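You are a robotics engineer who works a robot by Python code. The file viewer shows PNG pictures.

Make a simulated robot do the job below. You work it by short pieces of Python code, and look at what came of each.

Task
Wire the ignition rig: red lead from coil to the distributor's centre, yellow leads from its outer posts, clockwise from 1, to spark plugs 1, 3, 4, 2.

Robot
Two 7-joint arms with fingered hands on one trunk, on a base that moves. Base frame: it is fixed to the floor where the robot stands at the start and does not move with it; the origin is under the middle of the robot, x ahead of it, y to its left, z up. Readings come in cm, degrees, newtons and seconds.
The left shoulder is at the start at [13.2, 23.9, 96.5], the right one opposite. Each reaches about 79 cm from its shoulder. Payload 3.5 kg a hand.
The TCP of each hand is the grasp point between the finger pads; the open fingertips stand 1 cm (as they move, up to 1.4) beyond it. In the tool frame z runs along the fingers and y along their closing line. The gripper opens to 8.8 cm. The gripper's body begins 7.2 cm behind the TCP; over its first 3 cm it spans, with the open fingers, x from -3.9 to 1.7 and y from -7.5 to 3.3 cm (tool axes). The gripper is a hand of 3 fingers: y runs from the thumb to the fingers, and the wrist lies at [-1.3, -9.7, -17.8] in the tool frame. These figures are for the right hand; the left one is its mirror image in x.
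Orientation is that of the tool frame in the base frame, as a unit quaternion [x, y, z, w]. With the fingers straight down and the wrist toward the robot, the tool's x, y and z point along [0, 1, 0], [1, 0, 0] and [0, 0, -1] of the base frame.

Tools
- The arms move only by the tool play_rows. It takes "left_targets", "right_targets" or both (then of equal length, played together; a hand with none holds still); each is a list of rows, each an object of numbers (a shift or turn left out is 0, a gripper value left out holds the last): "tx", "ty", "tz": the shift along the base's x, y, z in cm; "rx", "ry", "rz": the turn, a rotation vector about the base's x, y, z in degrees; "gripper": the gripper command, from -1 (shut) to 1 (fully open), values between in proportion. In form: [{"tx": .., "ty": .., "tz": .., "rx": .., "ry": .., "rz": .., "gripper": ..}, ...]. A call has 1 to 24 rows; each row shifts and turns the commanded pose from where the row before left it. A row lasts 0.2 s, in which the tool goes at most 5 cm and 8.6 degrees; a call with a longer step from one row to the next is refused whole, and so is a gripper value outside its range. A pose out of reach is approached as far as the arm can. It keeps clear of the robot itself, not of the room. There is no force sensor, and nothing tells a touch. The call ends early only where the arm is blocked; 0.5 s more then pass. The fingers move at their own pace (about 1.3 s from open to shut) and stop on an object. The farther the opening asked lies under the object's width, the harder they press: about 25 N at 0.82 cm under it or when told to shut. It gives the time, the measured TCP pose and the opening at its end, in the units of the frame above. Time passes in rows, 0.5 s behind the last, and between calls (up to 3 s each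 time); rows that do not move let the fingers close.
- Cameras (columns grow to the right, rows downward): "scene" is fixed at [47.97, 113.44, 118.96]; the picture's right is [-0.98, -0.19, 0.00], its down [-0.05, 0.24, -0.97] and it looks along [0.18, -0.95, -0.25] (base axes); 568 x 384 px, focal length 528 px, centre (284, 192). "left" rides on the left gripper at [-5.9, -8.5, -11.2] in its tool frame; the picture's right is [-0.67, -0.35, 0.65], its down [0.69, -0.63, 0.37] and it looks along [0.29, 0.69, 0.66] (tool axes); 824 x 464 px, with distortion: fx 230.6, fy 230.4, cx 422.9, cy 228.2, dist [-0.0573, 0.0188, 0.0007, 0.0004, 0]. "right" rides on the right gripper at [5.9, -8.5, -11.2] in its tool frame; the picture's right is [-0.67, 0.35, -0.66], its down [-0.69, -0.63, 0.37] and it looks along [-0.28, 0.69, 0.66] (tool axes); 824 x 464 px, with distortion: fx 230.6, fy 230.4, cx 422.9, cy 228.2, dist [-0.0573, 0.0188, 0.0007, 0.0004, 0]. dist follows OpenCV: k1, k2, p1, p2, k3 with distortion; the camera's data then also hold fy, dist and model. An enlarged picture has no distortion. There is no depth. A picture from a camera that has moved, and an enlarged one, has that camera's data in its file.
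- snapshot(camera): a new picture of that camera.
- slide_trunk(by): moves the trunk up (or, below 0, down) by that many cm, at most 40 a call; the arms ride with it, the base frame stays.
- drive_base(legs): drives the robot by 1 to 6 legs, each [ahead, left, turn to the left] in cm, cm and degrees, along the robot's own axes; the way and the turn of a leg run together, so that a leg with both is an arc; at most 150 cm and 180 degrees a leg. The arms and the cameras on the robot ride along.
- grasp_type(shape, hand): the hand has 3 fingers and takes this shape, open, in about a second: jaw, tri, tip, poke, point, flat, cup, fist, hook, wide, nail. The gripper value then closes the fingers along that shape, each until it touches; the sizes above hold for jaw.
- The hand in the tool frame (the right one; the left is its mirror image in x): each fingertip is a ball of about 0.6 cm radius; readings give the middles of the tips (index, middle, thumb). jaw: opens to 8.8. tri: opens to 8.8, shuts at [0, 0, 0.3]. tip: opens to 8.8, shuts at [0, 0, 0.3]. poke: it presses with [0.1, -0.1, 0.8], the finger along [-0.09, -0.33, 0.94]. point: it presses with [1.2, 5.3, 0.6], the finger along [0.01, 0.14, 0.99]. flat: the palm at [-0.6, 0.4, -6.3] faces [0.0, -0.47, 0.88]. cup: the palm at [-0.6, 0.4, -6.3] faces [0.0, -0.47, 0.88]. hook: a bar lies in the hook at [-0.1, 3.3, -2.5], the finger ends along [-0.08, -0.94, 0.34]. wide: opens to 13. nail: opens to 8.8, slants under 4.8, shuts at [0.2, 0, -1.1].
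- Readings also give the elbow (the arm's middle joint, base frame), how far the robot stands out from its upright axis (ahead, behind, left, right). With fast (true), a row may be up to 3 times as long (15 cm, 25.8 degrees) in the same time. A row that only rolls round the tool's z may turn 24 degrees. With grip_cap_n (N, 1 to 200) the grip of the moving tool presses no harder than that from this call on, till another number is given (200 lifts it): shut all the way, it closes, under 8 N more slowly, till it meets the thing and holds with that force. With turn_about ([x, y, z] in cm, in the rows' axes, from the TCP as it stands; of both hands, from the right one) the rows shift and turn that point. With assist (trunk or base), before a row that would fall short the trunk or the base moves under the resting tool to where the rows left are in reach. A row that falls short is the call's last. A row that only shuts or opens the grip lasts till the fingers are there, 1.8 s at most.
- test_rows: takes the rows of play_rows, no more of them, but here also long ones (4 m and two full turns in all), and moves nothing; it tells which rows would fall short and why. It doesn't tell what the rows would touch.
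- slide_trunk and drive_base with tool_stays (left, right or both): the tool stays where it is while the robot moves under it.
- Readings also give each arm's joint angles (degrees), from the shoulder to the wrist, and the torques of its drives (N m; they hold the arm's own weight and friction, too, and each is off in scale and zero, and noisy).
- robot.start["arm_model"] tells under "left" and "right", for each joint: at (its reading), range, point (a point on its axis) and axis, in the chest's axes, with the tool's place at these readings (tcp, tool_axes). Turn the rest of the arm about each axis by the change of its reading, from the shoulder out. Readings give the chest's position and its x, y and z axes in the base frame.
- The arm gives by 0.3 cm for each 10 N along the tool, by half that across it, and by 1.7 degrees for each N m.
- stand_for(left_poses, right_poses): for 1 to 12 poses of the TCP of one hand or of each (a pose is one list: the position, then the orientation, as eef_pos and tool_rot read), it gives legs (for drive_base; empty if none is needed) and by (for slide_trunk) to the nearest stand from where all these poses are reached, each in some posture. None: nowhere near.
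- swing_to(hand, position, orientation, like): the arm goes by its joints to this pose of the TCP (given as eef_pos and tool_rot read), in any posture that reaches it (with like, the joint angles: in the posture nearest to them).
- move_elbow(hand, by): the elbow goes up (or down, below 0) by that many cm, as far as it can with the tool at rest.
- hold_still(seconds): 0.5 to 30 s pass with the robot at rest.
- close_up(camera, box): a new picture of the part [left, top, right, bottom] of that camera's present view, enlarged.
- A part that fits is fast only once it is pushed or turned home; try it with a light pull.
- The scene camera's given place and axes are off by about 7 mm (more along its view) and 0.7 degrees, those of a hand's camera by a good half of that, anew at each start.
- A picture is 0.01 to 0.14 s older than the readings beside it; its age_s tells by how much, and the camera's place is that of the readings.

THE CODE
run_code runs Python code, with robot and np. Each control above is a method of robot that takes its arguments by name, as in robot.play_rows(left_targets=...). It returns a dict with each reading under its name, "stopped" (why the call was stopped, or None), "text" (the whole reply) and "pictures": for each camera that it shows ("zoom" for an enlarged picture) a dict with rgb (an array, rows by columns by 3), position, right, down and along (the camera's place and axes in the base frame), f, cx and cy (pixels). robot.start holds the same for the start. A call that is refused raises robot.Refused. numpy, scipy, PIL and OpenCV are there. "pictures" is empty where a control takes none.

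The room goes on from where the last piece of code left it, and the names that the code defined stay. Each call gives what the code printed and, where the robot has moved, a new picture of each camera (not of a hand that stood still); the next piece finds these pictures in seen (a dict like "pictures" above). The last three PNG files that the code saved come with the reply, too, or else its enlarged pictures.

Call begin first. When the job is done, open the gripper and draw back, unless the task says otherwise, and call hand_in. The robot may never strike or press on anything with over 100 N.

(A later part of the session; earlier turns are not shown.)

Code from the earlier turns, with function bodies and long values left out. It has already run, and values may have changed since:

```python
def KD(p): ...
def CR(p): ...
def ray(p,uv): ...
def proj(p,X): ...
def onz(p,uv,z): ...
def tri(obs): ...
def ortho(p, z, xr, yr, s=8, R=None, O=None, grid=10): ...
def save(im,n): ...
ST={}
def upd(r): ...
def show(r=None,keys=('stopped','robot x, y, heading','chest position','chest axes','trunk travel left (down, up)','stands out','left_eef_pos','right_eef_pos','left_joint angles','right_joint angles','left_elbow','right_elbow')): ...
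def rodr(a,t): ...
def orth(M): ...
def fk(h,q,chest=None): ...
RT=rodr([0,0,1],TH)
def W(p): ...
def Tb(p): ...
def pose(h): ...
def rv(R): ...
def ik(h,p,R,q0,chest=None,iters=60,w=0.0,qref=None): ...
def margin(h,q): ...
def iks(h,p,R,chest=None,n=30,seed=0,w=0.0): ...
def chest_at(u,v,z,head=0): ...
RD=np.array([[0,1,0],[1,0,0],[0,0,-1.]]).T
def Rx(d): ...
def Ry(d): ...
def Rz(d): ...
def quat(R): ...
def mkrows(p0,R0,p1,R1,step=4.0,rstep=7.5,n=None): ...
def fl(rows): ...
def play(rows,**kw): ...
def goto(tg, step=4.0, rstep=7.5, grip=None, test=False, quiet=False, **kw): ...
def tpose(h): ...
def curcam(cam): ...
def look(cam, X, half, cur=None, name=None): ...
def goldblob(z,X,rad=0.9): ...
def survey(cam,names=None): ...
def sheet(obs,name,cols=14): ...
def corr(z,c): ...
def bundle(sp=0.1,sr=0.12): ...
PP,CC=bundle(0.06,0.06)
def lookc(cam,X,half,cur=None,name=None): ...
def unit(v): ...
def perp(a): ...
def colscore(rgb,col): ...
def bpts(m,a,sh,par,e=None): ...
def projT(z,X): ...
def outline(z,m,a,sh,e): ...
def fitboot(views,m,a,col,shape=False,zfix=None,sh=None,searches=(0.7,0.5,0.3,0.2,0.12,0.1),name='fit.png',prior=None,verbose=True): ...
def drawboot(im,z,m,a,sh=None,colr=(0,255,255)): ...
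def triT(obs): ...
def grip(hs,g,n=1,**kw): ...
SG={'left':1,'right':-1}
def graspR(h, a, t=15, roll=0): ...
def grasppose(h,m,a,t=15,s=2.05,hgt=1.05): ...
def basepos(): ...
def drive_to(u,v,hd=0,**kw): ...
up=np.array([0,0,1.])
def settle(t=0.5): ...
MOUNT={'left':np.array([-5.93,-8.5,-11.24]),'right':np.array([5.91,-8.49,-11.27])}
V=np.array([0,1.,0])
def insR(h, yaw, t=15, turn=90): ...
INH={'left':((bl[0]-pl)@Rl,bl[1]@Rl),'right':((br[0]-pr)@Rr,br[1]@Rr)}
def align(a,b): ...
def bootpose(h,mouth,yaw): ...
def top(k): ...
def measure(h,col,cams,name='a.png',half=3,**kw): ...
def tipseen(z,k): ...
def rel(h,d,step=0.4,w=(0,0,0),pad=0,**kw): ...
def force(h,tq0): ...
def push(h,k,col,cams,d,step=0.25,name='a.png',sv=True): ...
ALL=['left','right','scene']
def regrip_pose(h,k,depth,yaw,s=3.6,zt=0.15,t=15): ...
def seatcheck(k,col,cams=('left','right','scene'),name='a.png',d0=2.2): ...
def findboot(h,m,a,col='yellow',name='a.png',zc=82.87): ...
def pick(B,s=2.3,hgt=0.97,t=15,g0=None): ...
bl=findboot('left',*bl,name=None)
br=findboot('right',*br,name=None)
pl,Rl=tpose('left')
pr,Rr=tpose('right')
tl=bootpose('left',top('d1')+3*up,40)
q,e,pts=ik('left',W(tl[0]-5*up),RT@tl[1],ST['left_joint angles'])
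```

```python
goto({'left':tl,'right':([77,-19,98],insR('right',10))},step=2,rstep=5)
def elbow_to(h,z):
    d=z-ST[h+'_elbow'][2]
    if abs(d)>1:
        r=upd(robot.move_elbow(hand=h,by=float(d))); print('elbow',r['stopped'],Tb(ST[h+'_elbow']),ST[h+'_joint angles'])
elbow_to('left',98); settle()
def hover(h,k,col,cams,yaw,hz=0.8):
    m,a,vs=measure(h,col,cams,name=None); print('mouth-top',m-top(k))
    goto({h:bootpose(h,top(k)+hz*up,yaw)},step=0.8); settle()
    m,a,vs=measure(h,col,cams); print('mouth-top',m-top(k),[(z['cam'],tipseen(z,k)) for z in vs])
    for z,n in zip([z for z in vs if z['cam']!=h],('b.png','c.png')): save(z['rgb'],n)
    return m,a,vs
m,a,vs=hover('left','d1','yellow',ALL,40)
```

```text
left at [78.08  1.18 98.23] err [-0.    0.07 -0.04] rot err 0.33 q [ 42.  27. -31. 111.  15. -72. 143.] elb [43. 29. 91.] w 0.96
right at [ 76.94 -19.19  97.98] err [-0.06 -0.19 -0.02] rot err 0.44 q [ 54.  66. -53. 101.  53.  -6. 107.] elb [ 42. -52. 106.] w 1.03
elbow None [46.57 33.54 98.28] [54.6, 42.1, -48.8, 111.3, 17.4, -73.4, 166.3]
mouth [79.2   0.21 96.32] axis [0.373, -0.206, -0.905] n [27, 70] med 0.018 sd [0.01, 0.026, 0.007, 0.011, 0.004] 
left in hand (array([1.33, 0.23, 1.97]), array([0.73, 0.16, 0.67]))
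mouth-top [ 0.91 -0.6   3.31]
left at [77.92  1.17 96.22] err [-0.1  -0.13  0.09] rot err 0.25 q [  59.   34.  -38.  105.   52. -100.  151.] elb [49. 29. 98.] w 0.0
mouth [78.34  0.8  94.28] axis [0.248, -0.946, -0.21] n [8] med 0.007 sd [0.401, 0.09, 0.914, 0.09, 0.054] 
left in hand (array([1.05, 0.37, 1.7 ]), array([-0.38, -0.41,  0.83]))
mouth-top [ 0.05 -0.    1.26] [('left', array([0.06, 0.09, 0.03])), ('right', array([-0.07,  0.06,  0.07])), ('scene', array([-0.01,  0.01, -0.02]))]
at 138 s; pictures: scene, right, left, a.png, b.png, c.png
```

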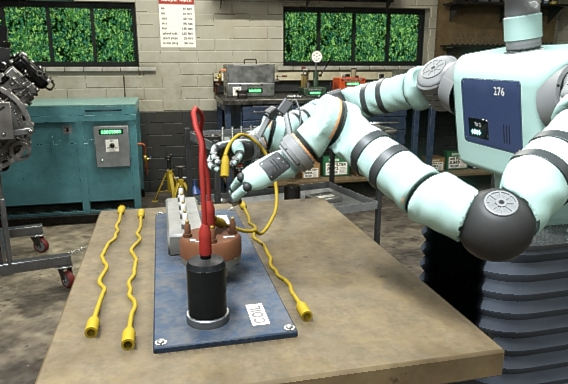

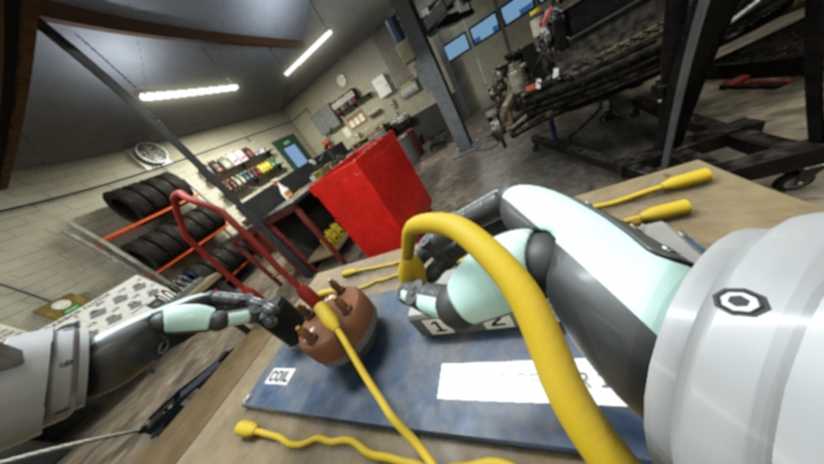

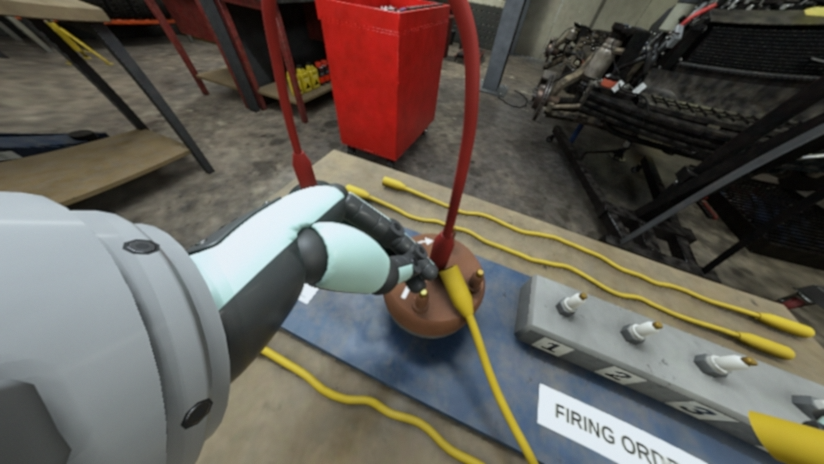

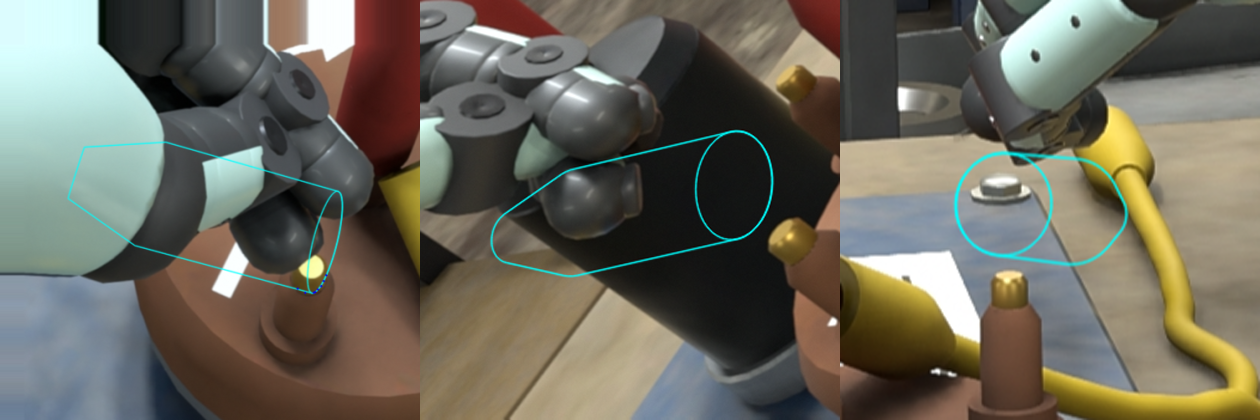

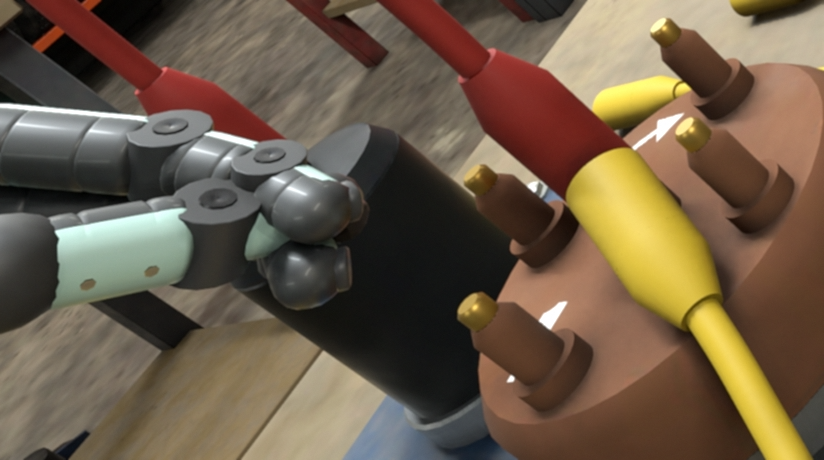

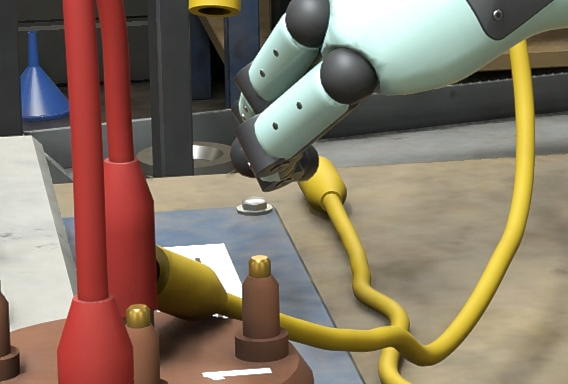

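```python
p,R=tpose('left')
goto({'left':(p+np.array([-4,5,3]),R)},step=2,grip=-0.2)
goto({'left':([68,14,103],insR('left',25,turn=80))},step=3); settle()
print(ST['right_fingertips'],ST['right_gripper_width'])
m,a,vs=measure('right','yellow',ALL,name='a.png')
z=lookc('scene',[72,-10,96],16,name='b.png')
```

```text
left at [74.13  6.3  99.3 ] err [0.2  0.14 0.06] rot err 0.25 q [  54.   42.  -32.  118.   61. -107.  154.] elb [47. 34. 99.] w 1.29
left at [ 67.97  14.03 103.13] err [-0.03  0.03  0.13] rot err 0.55 q [ 25.  62. -10. 132.  55. -59. 124.] elb [ 34.  44. 100.] w 1.3
[[0.48, 0.32, 0.42], [-1.03, 0.1, 0.38], [-0.06, -0.51, 0.32]] 0.0
mouth [ 74.47 -22.96 100.94] axis [0.931, -0.235, -0.28] n [7, 2] med 0.051 sd [0.582, 0.299, 0.618, 0.124, 0.214] 
right in hand (array([ 1.76, -1.79, -4.8 ]), array([-0.29,  0.96,  0.  ]))
at 144 s; pictures: scene, right, left, a.png, b.png
```

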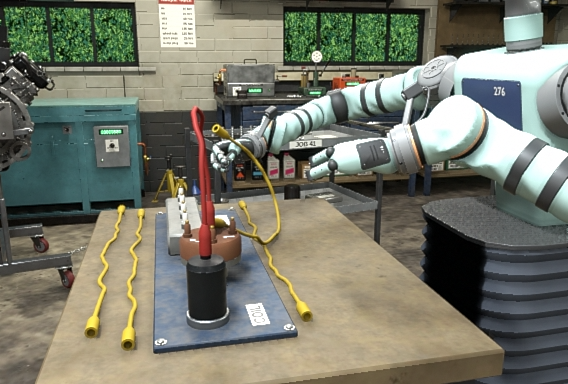

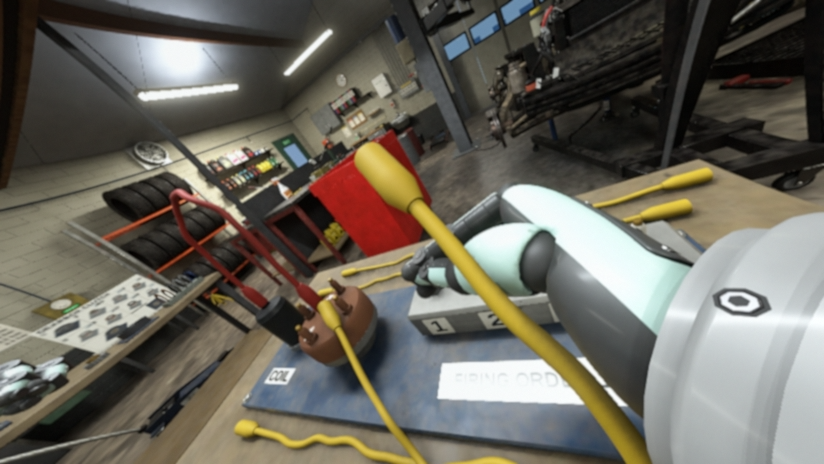

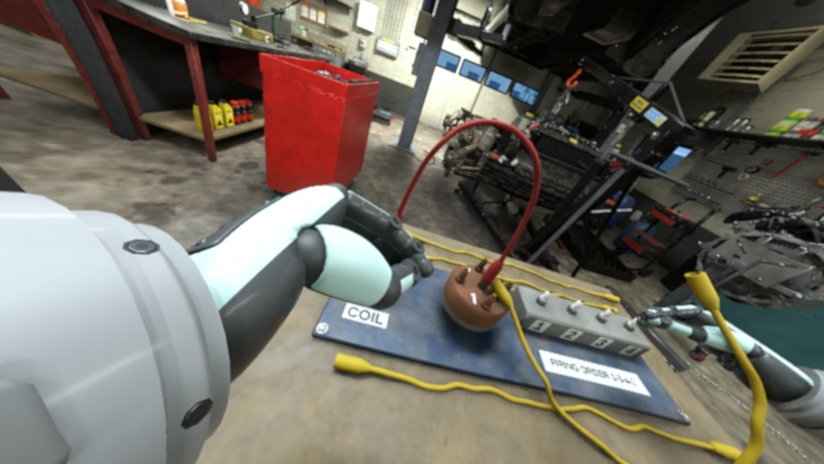

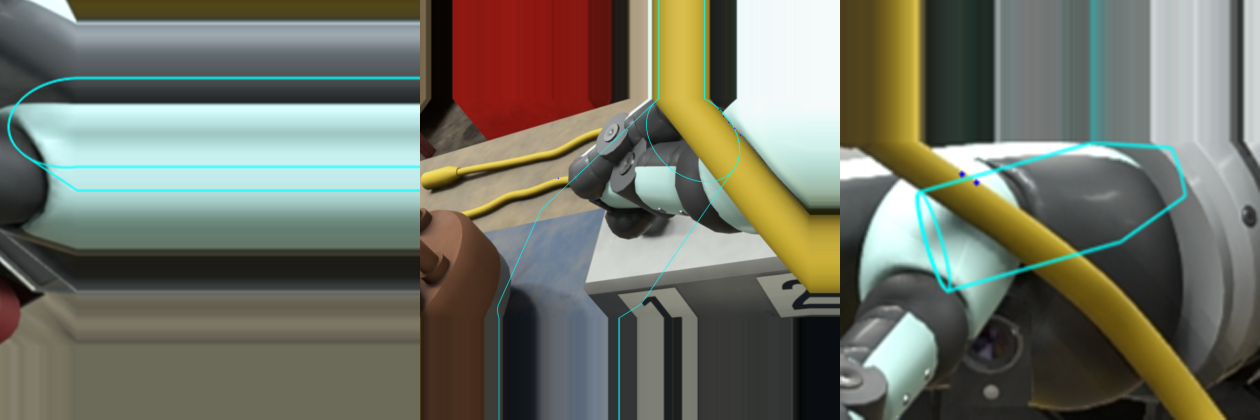

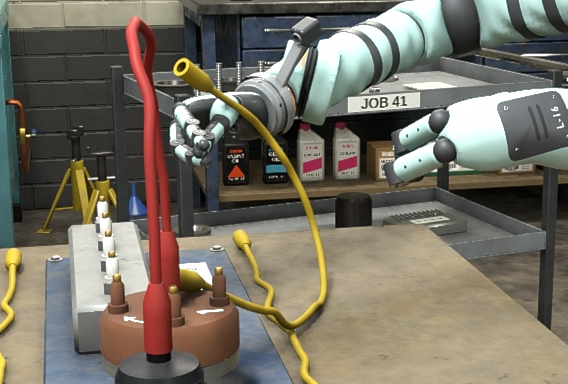

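```python
settle(1.0)
cl=corr(curcam('left'),CC['left']); cr=corr(curcam('right'),CC['right']); cs=corr(curcam('scene'),CC['scene'])
m0,e=triT([(cl,(693,274)),(cr,(364,150)),(cs,(216,128))]); m1,e2=triT([(cl,(715,308)),(cr,(416,206)),(cs,(227,136))]); print(m0,e,m1,e2)
vs=[lookc(c,(m0+m1)/2,3.5) for c in ALL]
bu=fitboot(vs,m0,m0-m1,'yellow',name='a.png')
m0,e=triT([(cl,(497,281)),(cr,(322,304))]); m1,e2=triT([(cl,(510,304)),(cr,(338,331))]); print(m0,e,m1,e2)
vs=[lookc(c,(m0+m1)/2,3.5) for c in ALL]
bd=fitboot(vs,m0,m0-m1,'yellow',name='b.png')
save(np.vstack([cl['rgb'],cr['rgb']]),'c.png')
```

```text
[ 78.56 -19.7  105.49] [0.27 0.32 0.07] [ 75.91 -22.17 103.22] [0.06 0.23 0.28]
mouth [ 78.64 -19.84 105.32] axis [0.656, 0.528, 0.539] n [82, 78, 84] med 0.018 sd [0.005, 0.004, 0.004, 0.002, 0.002] 
[81.69 -0.42 92.57] [0.01 0.01] [79.33 -3.1  90.62] [0.31 0.31]
mouth [81.83 -0.32 92.15] axis [0.62, 0.694, 0.366] n [62, 83, 26] med 0.018 sd [0.006, 0.007, 0.009, 0.002, 0.004]
at 151 s; pictures: scene, a.png, b.png, c.png
```

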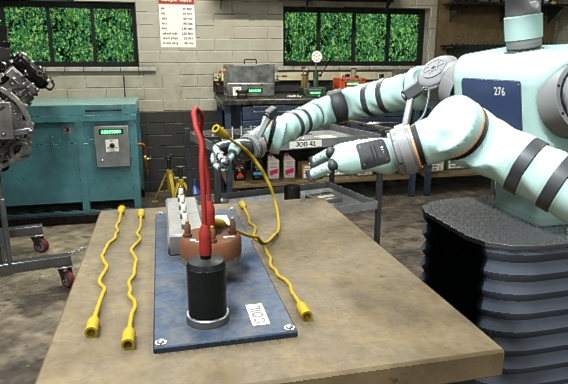

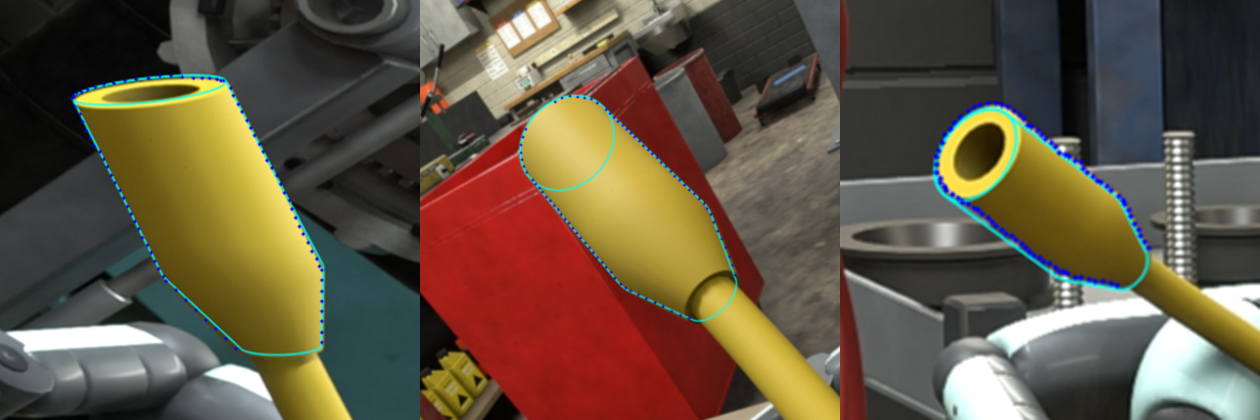

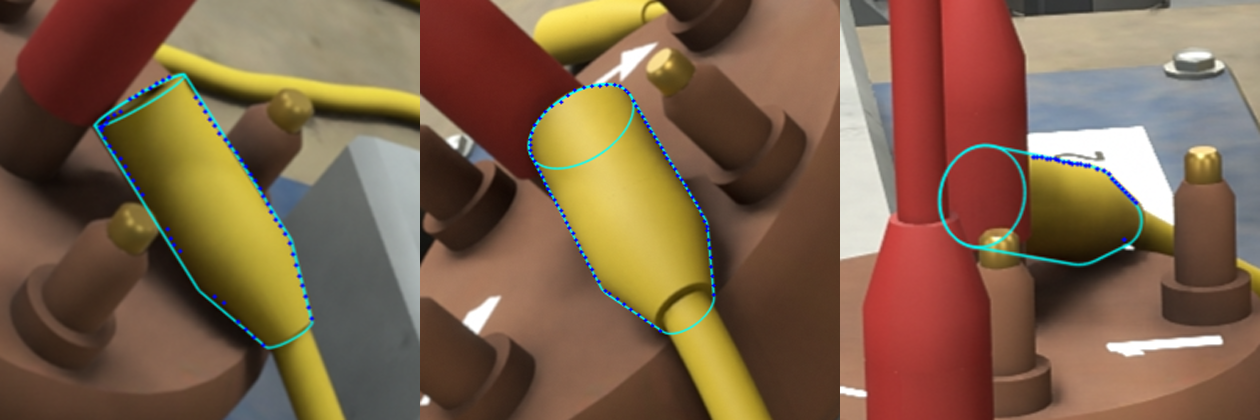

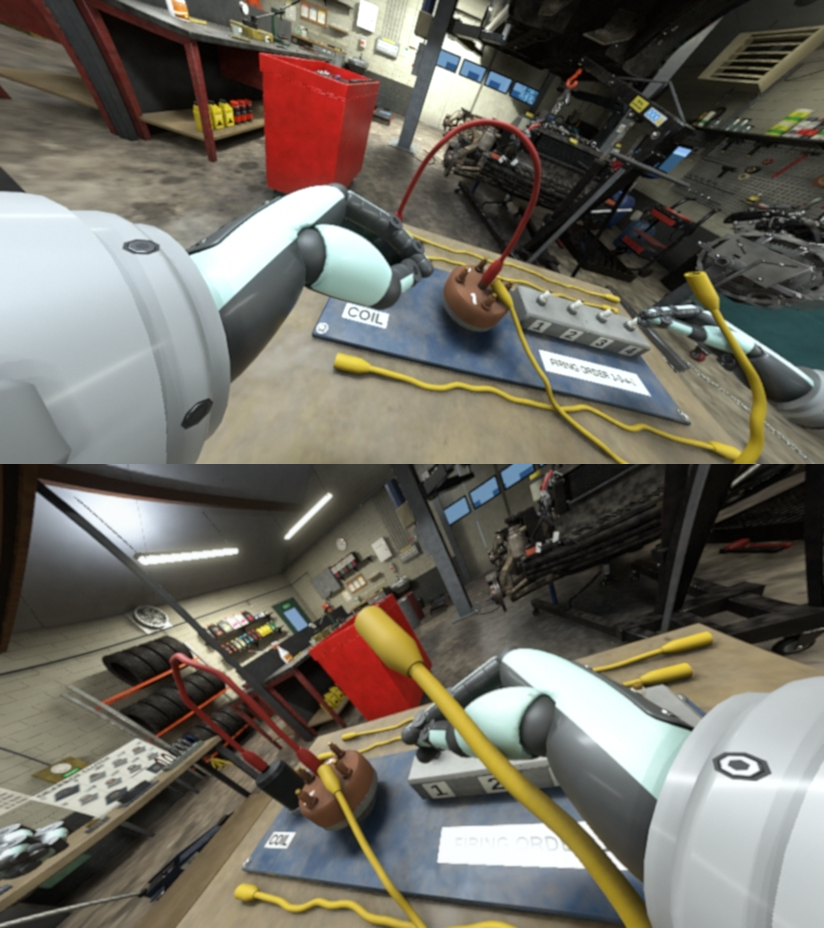

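```python
def airgrasp(h,m,a,zdir,s=1.9,zt=0.05):
    x=unit(a)*SG[h]; z=unit(np.array(zdir,float)-x*(x@zdir)); y=np.cross(z,x); R=np.array([x,y,z]).T
    return np.array(m)-s*unit(a)-zt*z,R
for zd in([0.75,-0.38,-0.54],[0.7,-0.15,-0.7],[0.5,0.1,-0.8]):
    g=airgrasp('left',*bu,np.array(zd)); q,e,pts=ik('left',W(g[0]),RT@g[1],ST['left_joint angles'])
    print(g[1][:,2],q.round(),e,'elb',Tb(pts[3]),'wrist',Tb(pts[5]),'cam',g[0]+g[1]@MOUNT['left'])
print(tpose('right')[0]+tpose('right')[1]@MOUNT['right'])
g=airgrasp('left',*bu,np.array([0.72,-0.28,-0.62]))
goto({'left':(g[0]-6*g[1][:,2],g[1])},test=True)
```

```text
[ 0.75 -0.38 -0.54] [ 86.  27. -71.  87.   3. -31.  61.] 8.179545385422335e-05 elb [ 54.68  21.11 108.96] wrist [ 64.06  -6.04 108.35] cam [ 64.35 -13.23 101.7 ]
[ 0.7  -0.15 -0.7 ] [ 96.  24. -73.  85.  35. -49.  51.] 3.2810661089645817e-06 elb [ 55.23  18.27 113.27] wrist [ 62.99  -9.39 112.93] cam [ 63.18 -15.17 105.02]
[ 0.56  0.13 -0.82] [102.  16. -69.  73.  60. -70.  43.] 6.648825767836593e-05 elb [ 54.72  12.89 115.36] wrist [ 63.31 -14.44 117.48] cam [ 62.87 -18.36 108.52]
[ 66.99 -26.9  106.64]
every row is in reach
left fingertips at the last pose, as now bent (base frame): [[73.8, 11.4, 107.8], [74.3, 12.3, 108.8], [74.3, 11.3, 108.6]]
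at 153 s; pictures: scene
```

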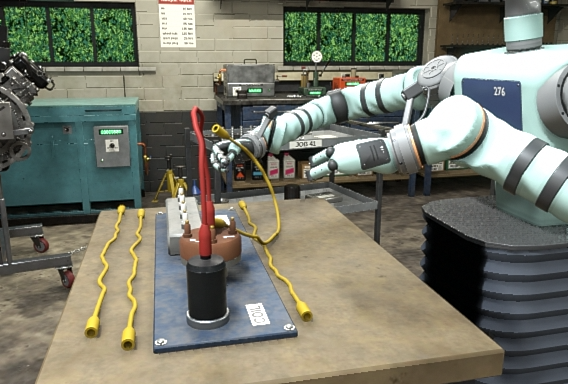

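```python
print(ST['left_fingertips'])
grip('left',0.6,n=3); print(ST['left_gripper_width'],ST['left_fingertips'])
grip('left',-0.1,n=3); print(ST['left_gripper_width'],ST['left_fingertips'])
goto({'left':([66,-4,111],Rz(15)@Rx(-20)@Ry(-10)@RD)},step=3)
goto({'left':(g[0]-6*g[1][:,2],g[1])},step=2); settle()
vs=[lookc(c,bu[0]-2*bu[1],3.5) for c in ALL]
bu=fitboot(vs,*bu,'yellow',name='a.png')
```

```text
[[-0.32, -0.18, -0.42], [0.82, -0.03, -0.67], [0.11, 0.59, -0.49]]
1.37 [[-0.55, -0.04, -0.26], [0.92, 0.26, -0.6], [0.12, 0.79, -0.5]]
1.52 [[-0.45, -0.12, -0.42], [0.9, 0.11, -0.74], [0.04, 0.62, -0.62]]
left at [ 65.87  -3.93 111.11] err [-0.13  0.07  0.11] rot err 0.27 q [  98.   42.  -54.  119.  101. -132.  159.] elb [ 54.  27. 118.] w 1.53
left at [ 73.04 -19.13 107.9 ] err [ 0.08  0.03 -0.14] rot err 0.18 q [ 95.  33. -73. 102.  26. -51.  62.] elb [ 55.  23. 114.] w 1.53
mouth [ 78.72 -19.92 105.22] axis [0.66, 0.529, 0.532] n [66, 78, 31] med 0.013 sd [0.007, 0.004, 0.007, 0.003, 0.004]
at 174 s; pictures: scene, left, a.png
```

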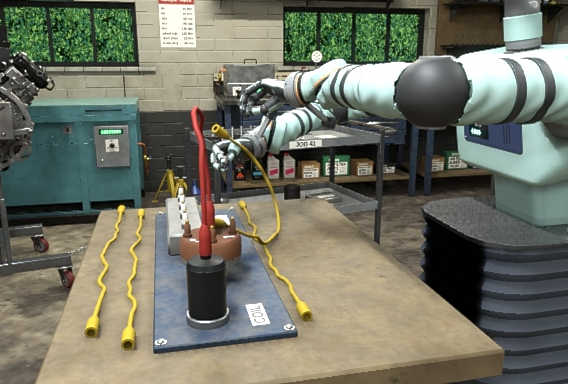

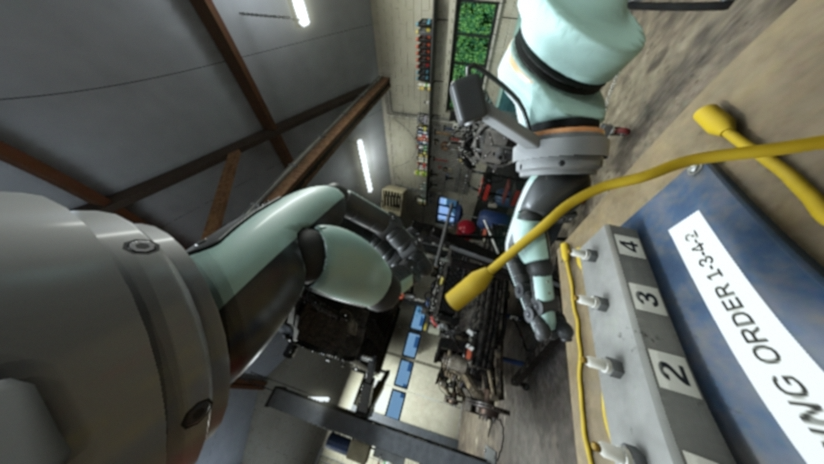

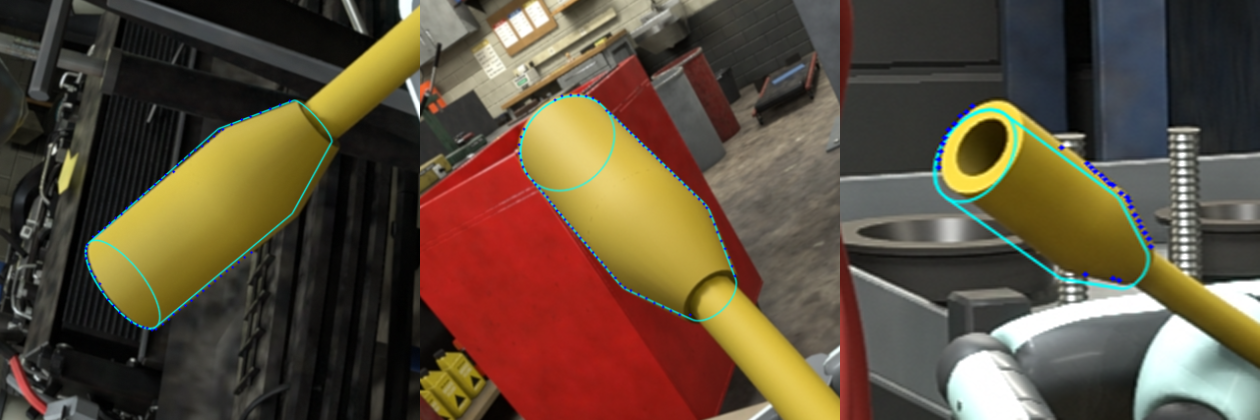

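```python
goto({'left':([68,-8,112],g[1])},step=3)
z=lookc('left',tpose('left')[0]-2*tpose('left')[1][:,2],3,name='a.png'); z=lookc('right',tpose('left')[0],4,name='b.png')
r=upd(robot.grasp_type(shape='jaw',hand='left')); print(r['stopped'],ST['left_gripper_width'],ST['left_fingertips'])
z=lookc('left',tpose('left')[0]-2*tpose('left')[1][:,2],3,name='c.png')
```

```text
left at [ 67.82  -7.91 111.79] err [-0.18  0.09 -0.21] rot err 0.18 q [ 94.  57. -69. 126.  34. -53.  62.] elb [ 51.  34. 118.] w 1.53
None 8.2 [[-0.52, 4.7, 0.3], [0.86, 4.86, 0.28], [0.05, -4.57, 0.11]]
at 180 s; pictures: scene, left, a.png, b.png, c.png
```

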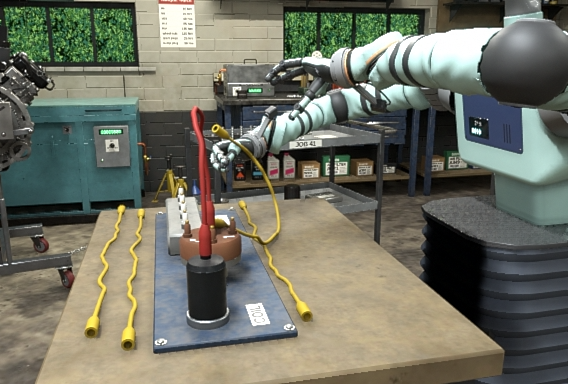

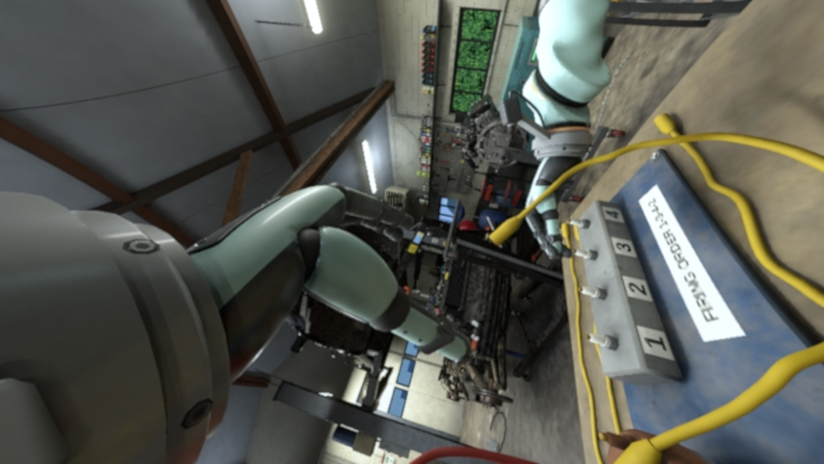

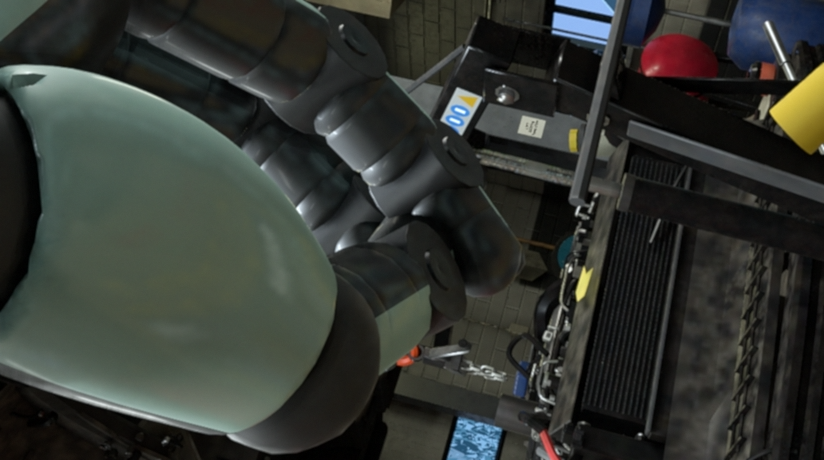

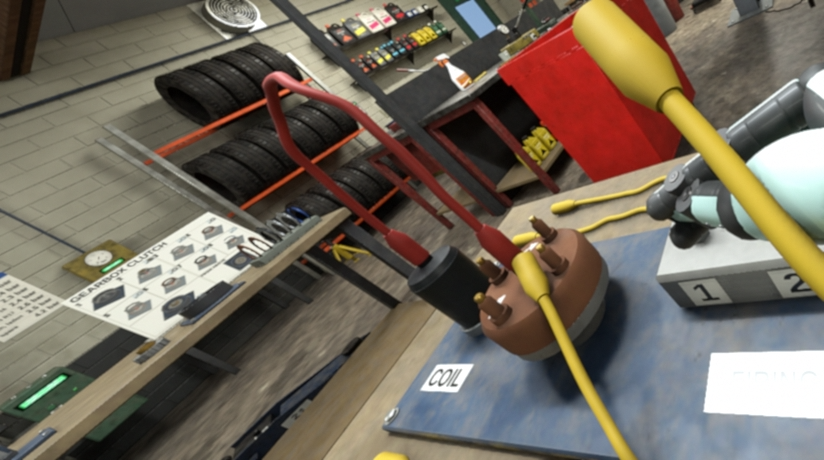

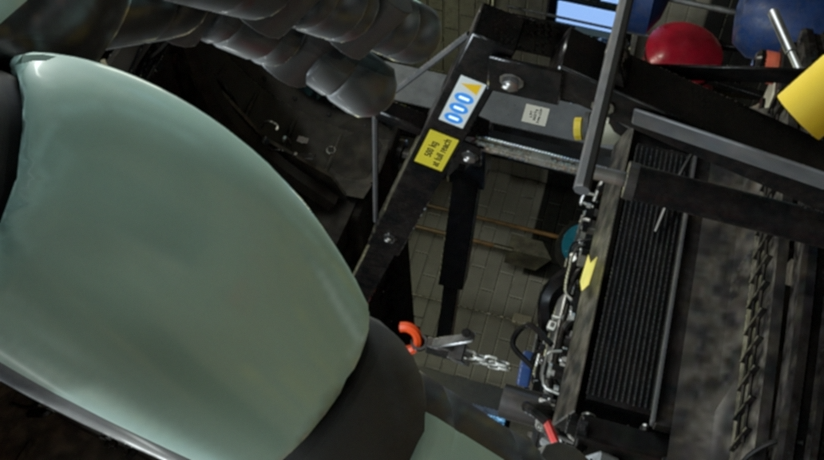

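```python
grip('left',-0.1,n=2); print(ST['left_gripper_width'],ST['left_fingertips'])
g=airgrasp('left',*bu,np.array([0.72,-0.28,-0.62]),zt=0.0)
goto({'left':(g[0]-4*g[1][:,2],g[1])},step=2); settle()
goto({'left':g},step=1); settle()
p,R=tpose('left'); INH['left']=((bu[0]-p)@R,bu[1]@R)
m,a,vs=measure('left','yellow',['left','right'])
save(vs[0]['rgb'],'b.png'); save(vs[1]['rgb'],'c.png')
```

```text
3.88 [[-0.48, 2.61, 0.3], [0.93, 2.66, 0.33], [0.06, -2.59, 0.29]]
left at [ 74.65 -19.9  106.64] err [ 0.09 -0.1  -0.07] rot err 0.26 q [ 94.  31. -73.  97.  24. -47.  60.] elb [ 55.  22. 114.] w 3.88
left at [ 77.69 -21.   104.23] err [ 0.22 -0.08  0.02] rot err 0.38 q [ 92.  27. -74.  87.  19. -39.  57.] elb [ 56.  20. 112.] w 3.88
mouth [ 78.75 -19.9  105.2 ] axis [0.646, 0.528, 0.551] n [45, 65] med 0.008 sd [0.01, 0.008, 0.01, 0.003, 0.004] 
left in hand (array([ 1.79, -0.14, -0.15]), array([ 1.  ,  0.  , -0.02]))
at 190 s; pictures: scene, left, a.png, b.png, c.png
```

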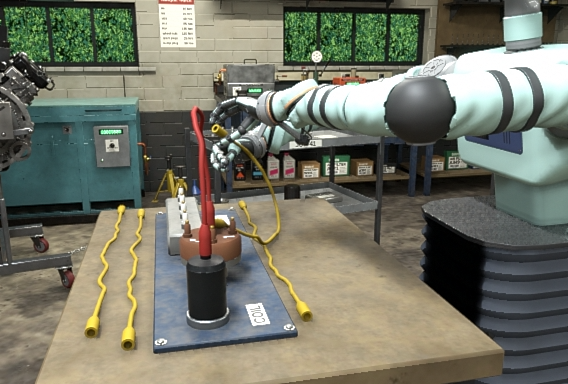

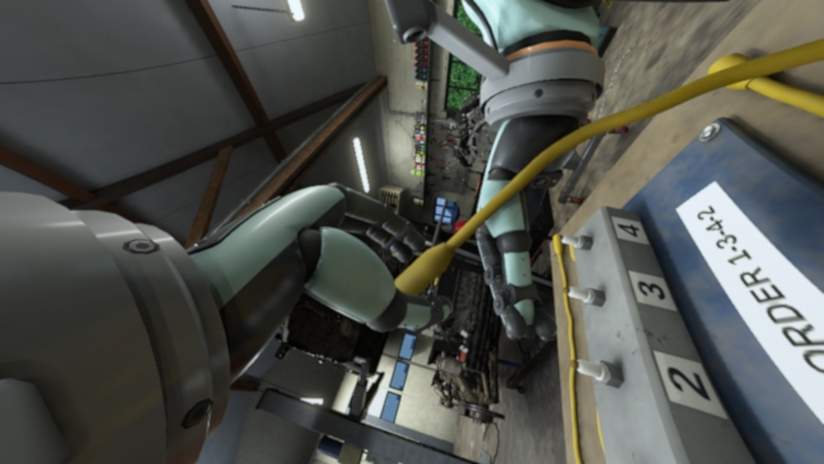

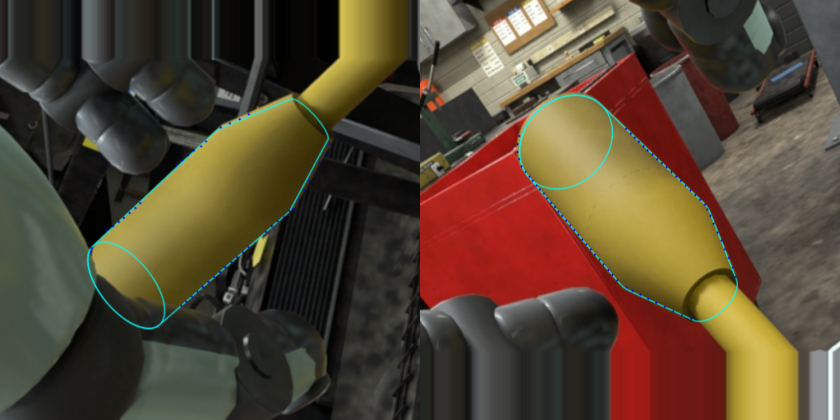

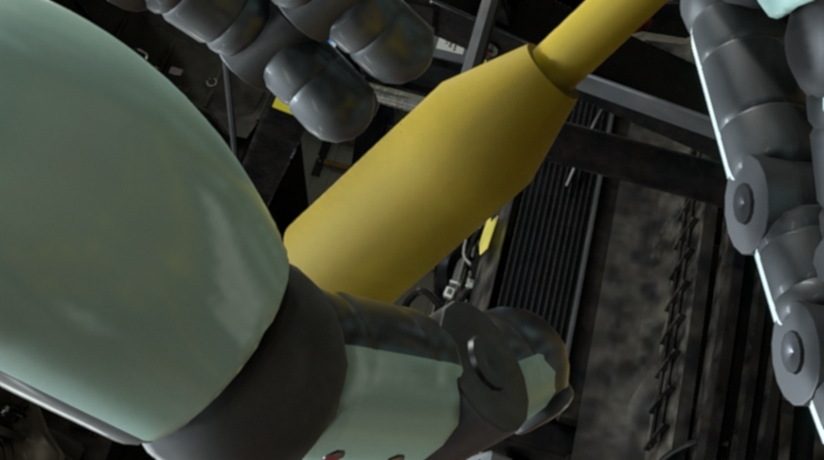

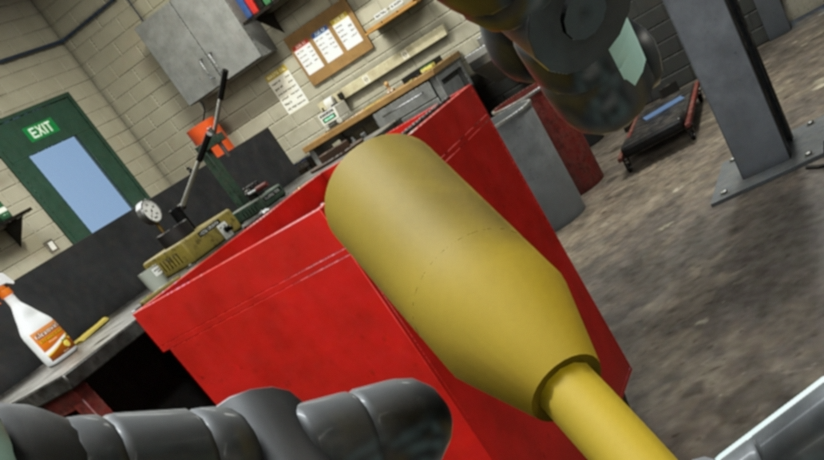

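```python
rel('left',-0.1*R[:,2]-0.1*R[:,1]-0.05*R[:,0],pad=1)
grip('left',-0.5); grip('left',-1,n=4); print(ST['left_gripper_width'],ST['left_fingertips'])
m,a,vs=measure('left','yellow',['left','right'])
save(vs[0]['rgb'],'b.png'); save(vs[1]['rgb'],'c.png')
```

```text
0.52 [[-0.65, 0.36, 0.12], [0.93, 0.39, 0.04], [0.05, 0.2, -0.34]]
mouth [ 78.72 -18.64 104.91] axis [0.704, 0.624, 0.339] n [2, 38] med 0.013 sd [0.058, 0.041, 0.019, 0.007, 0.011] 
left in hand (array([ 2.21, -1.19, -0.07]), array([ 0.98, -0.18,  0.12]))
at 197 s; pictures: scene, left, a.png, b.png, c.png
```

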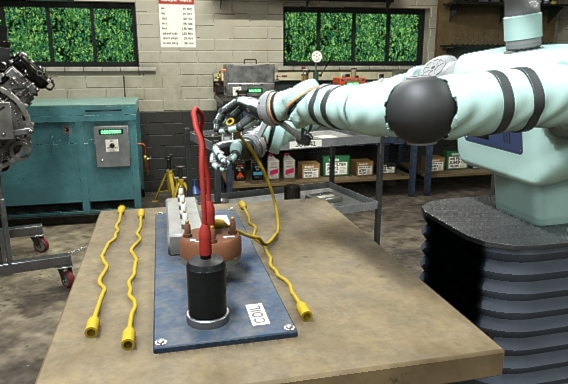

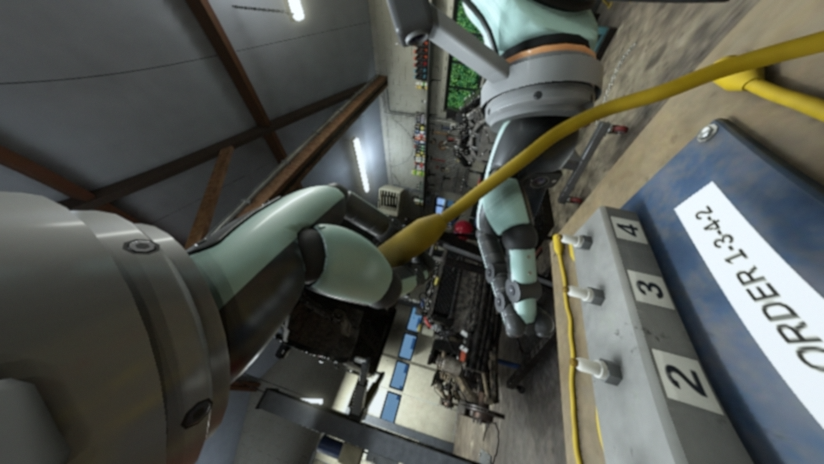

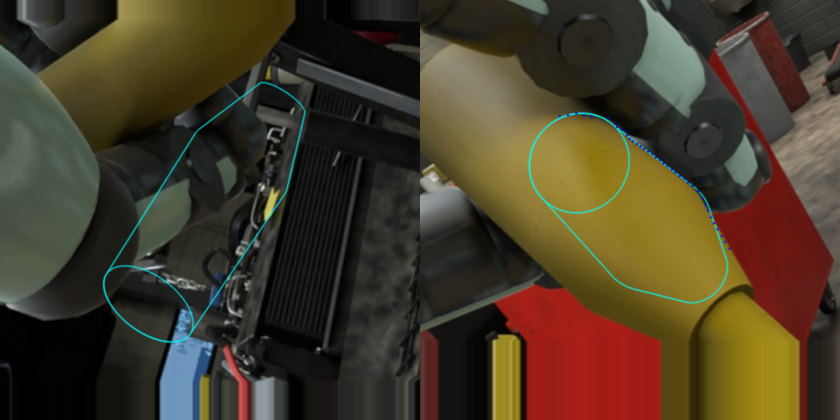

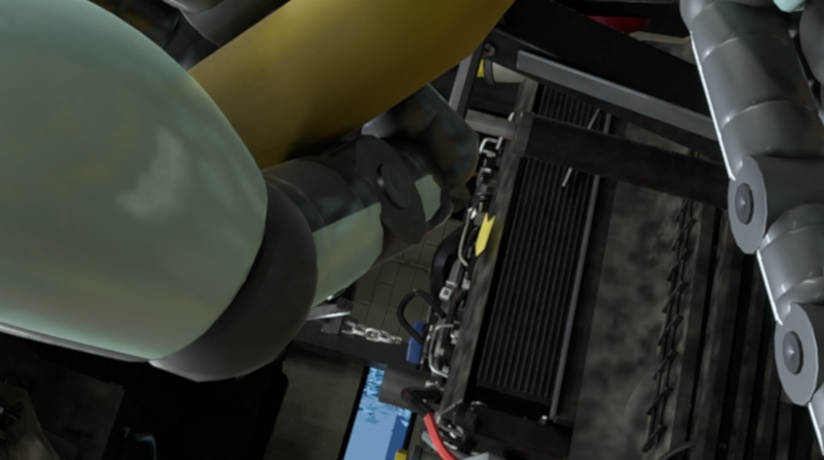

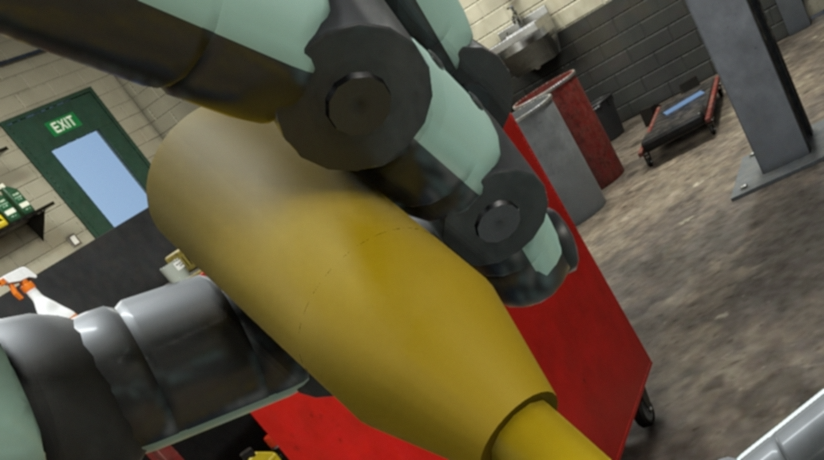

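```python
p,R=tpose('left')
cl=corr(curcam('left'),CC['left']); cr=corr(curcam('right'),CC['right']); cs=corr(curcam('scene'),CC['scene'])
vs=[lookc(c,p-1.8*R[:,2],3.5) for c in ALL]
for z,n in zip(vs,'abc'): save(z['rgb'],n+'.png')
m,a=fitboot(vs,p+R@np.array([1.9,0,-1.9]),R[:,0],'yellow',name='a.png',searches=(1.2,1.0,0.7,0.5,0.3,0.2,0.12,0.1)); print((m-p)@R,a@R)
```

```text
mouth [ 74.85 -19.99 106.81] axis [0.25, 0.582, 0.774] n [13, 32, 30] med 0.027 sd [0.008, 0.016, 0.008, 0.004, 0.004] 
[-0.05  0.29 -3.69] [ 0.88  0.02 -0.47]
at 200 s; pictures: b.png, c.png, a.png
```

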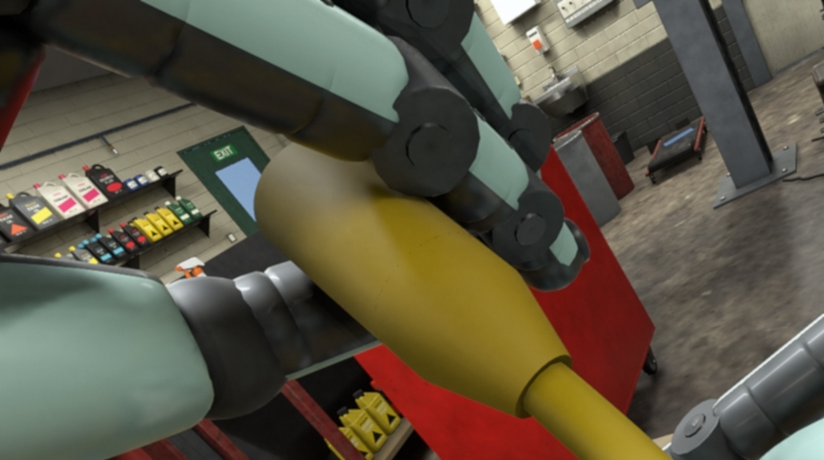

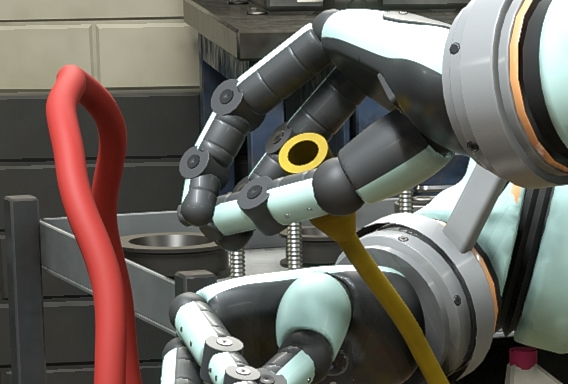

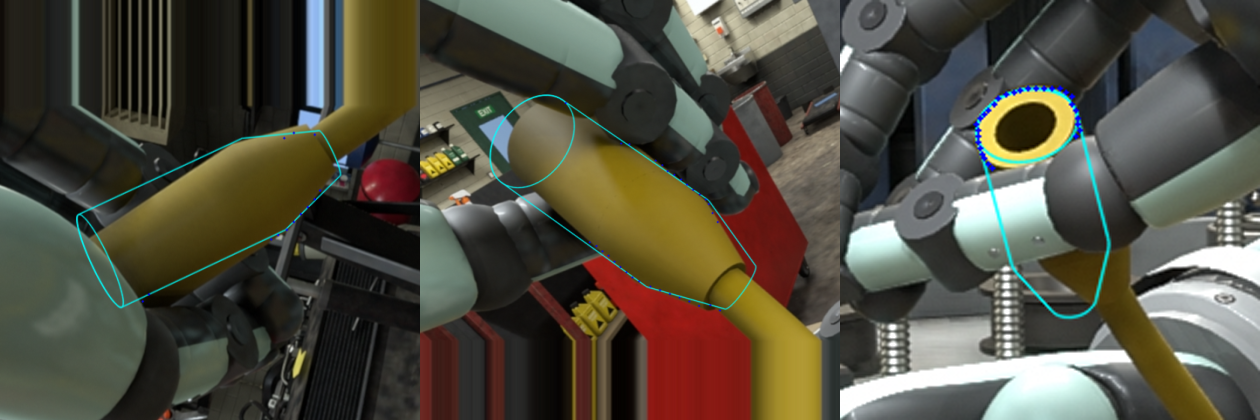

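```python
r=upd(robot.grasp_type(shape='jaw',hand='left')); settle(1.0); print(ST['left_gripper_width'],ST['left_fingertips'])
vs=[lookc(c,p-1.0*R[:,2],4.5) for c in ALL]
for z,n in zip(vs,'abc'): save(z['rgb'],n+'.png')
```

```text
8.07 [[-0.48, 4.6, 0.33], [0.86, 4.95, 0.36], [0.04, -4.95, 0.09]]
at 206 s; pictures: scene, left, a.png, b.png, c.png
```

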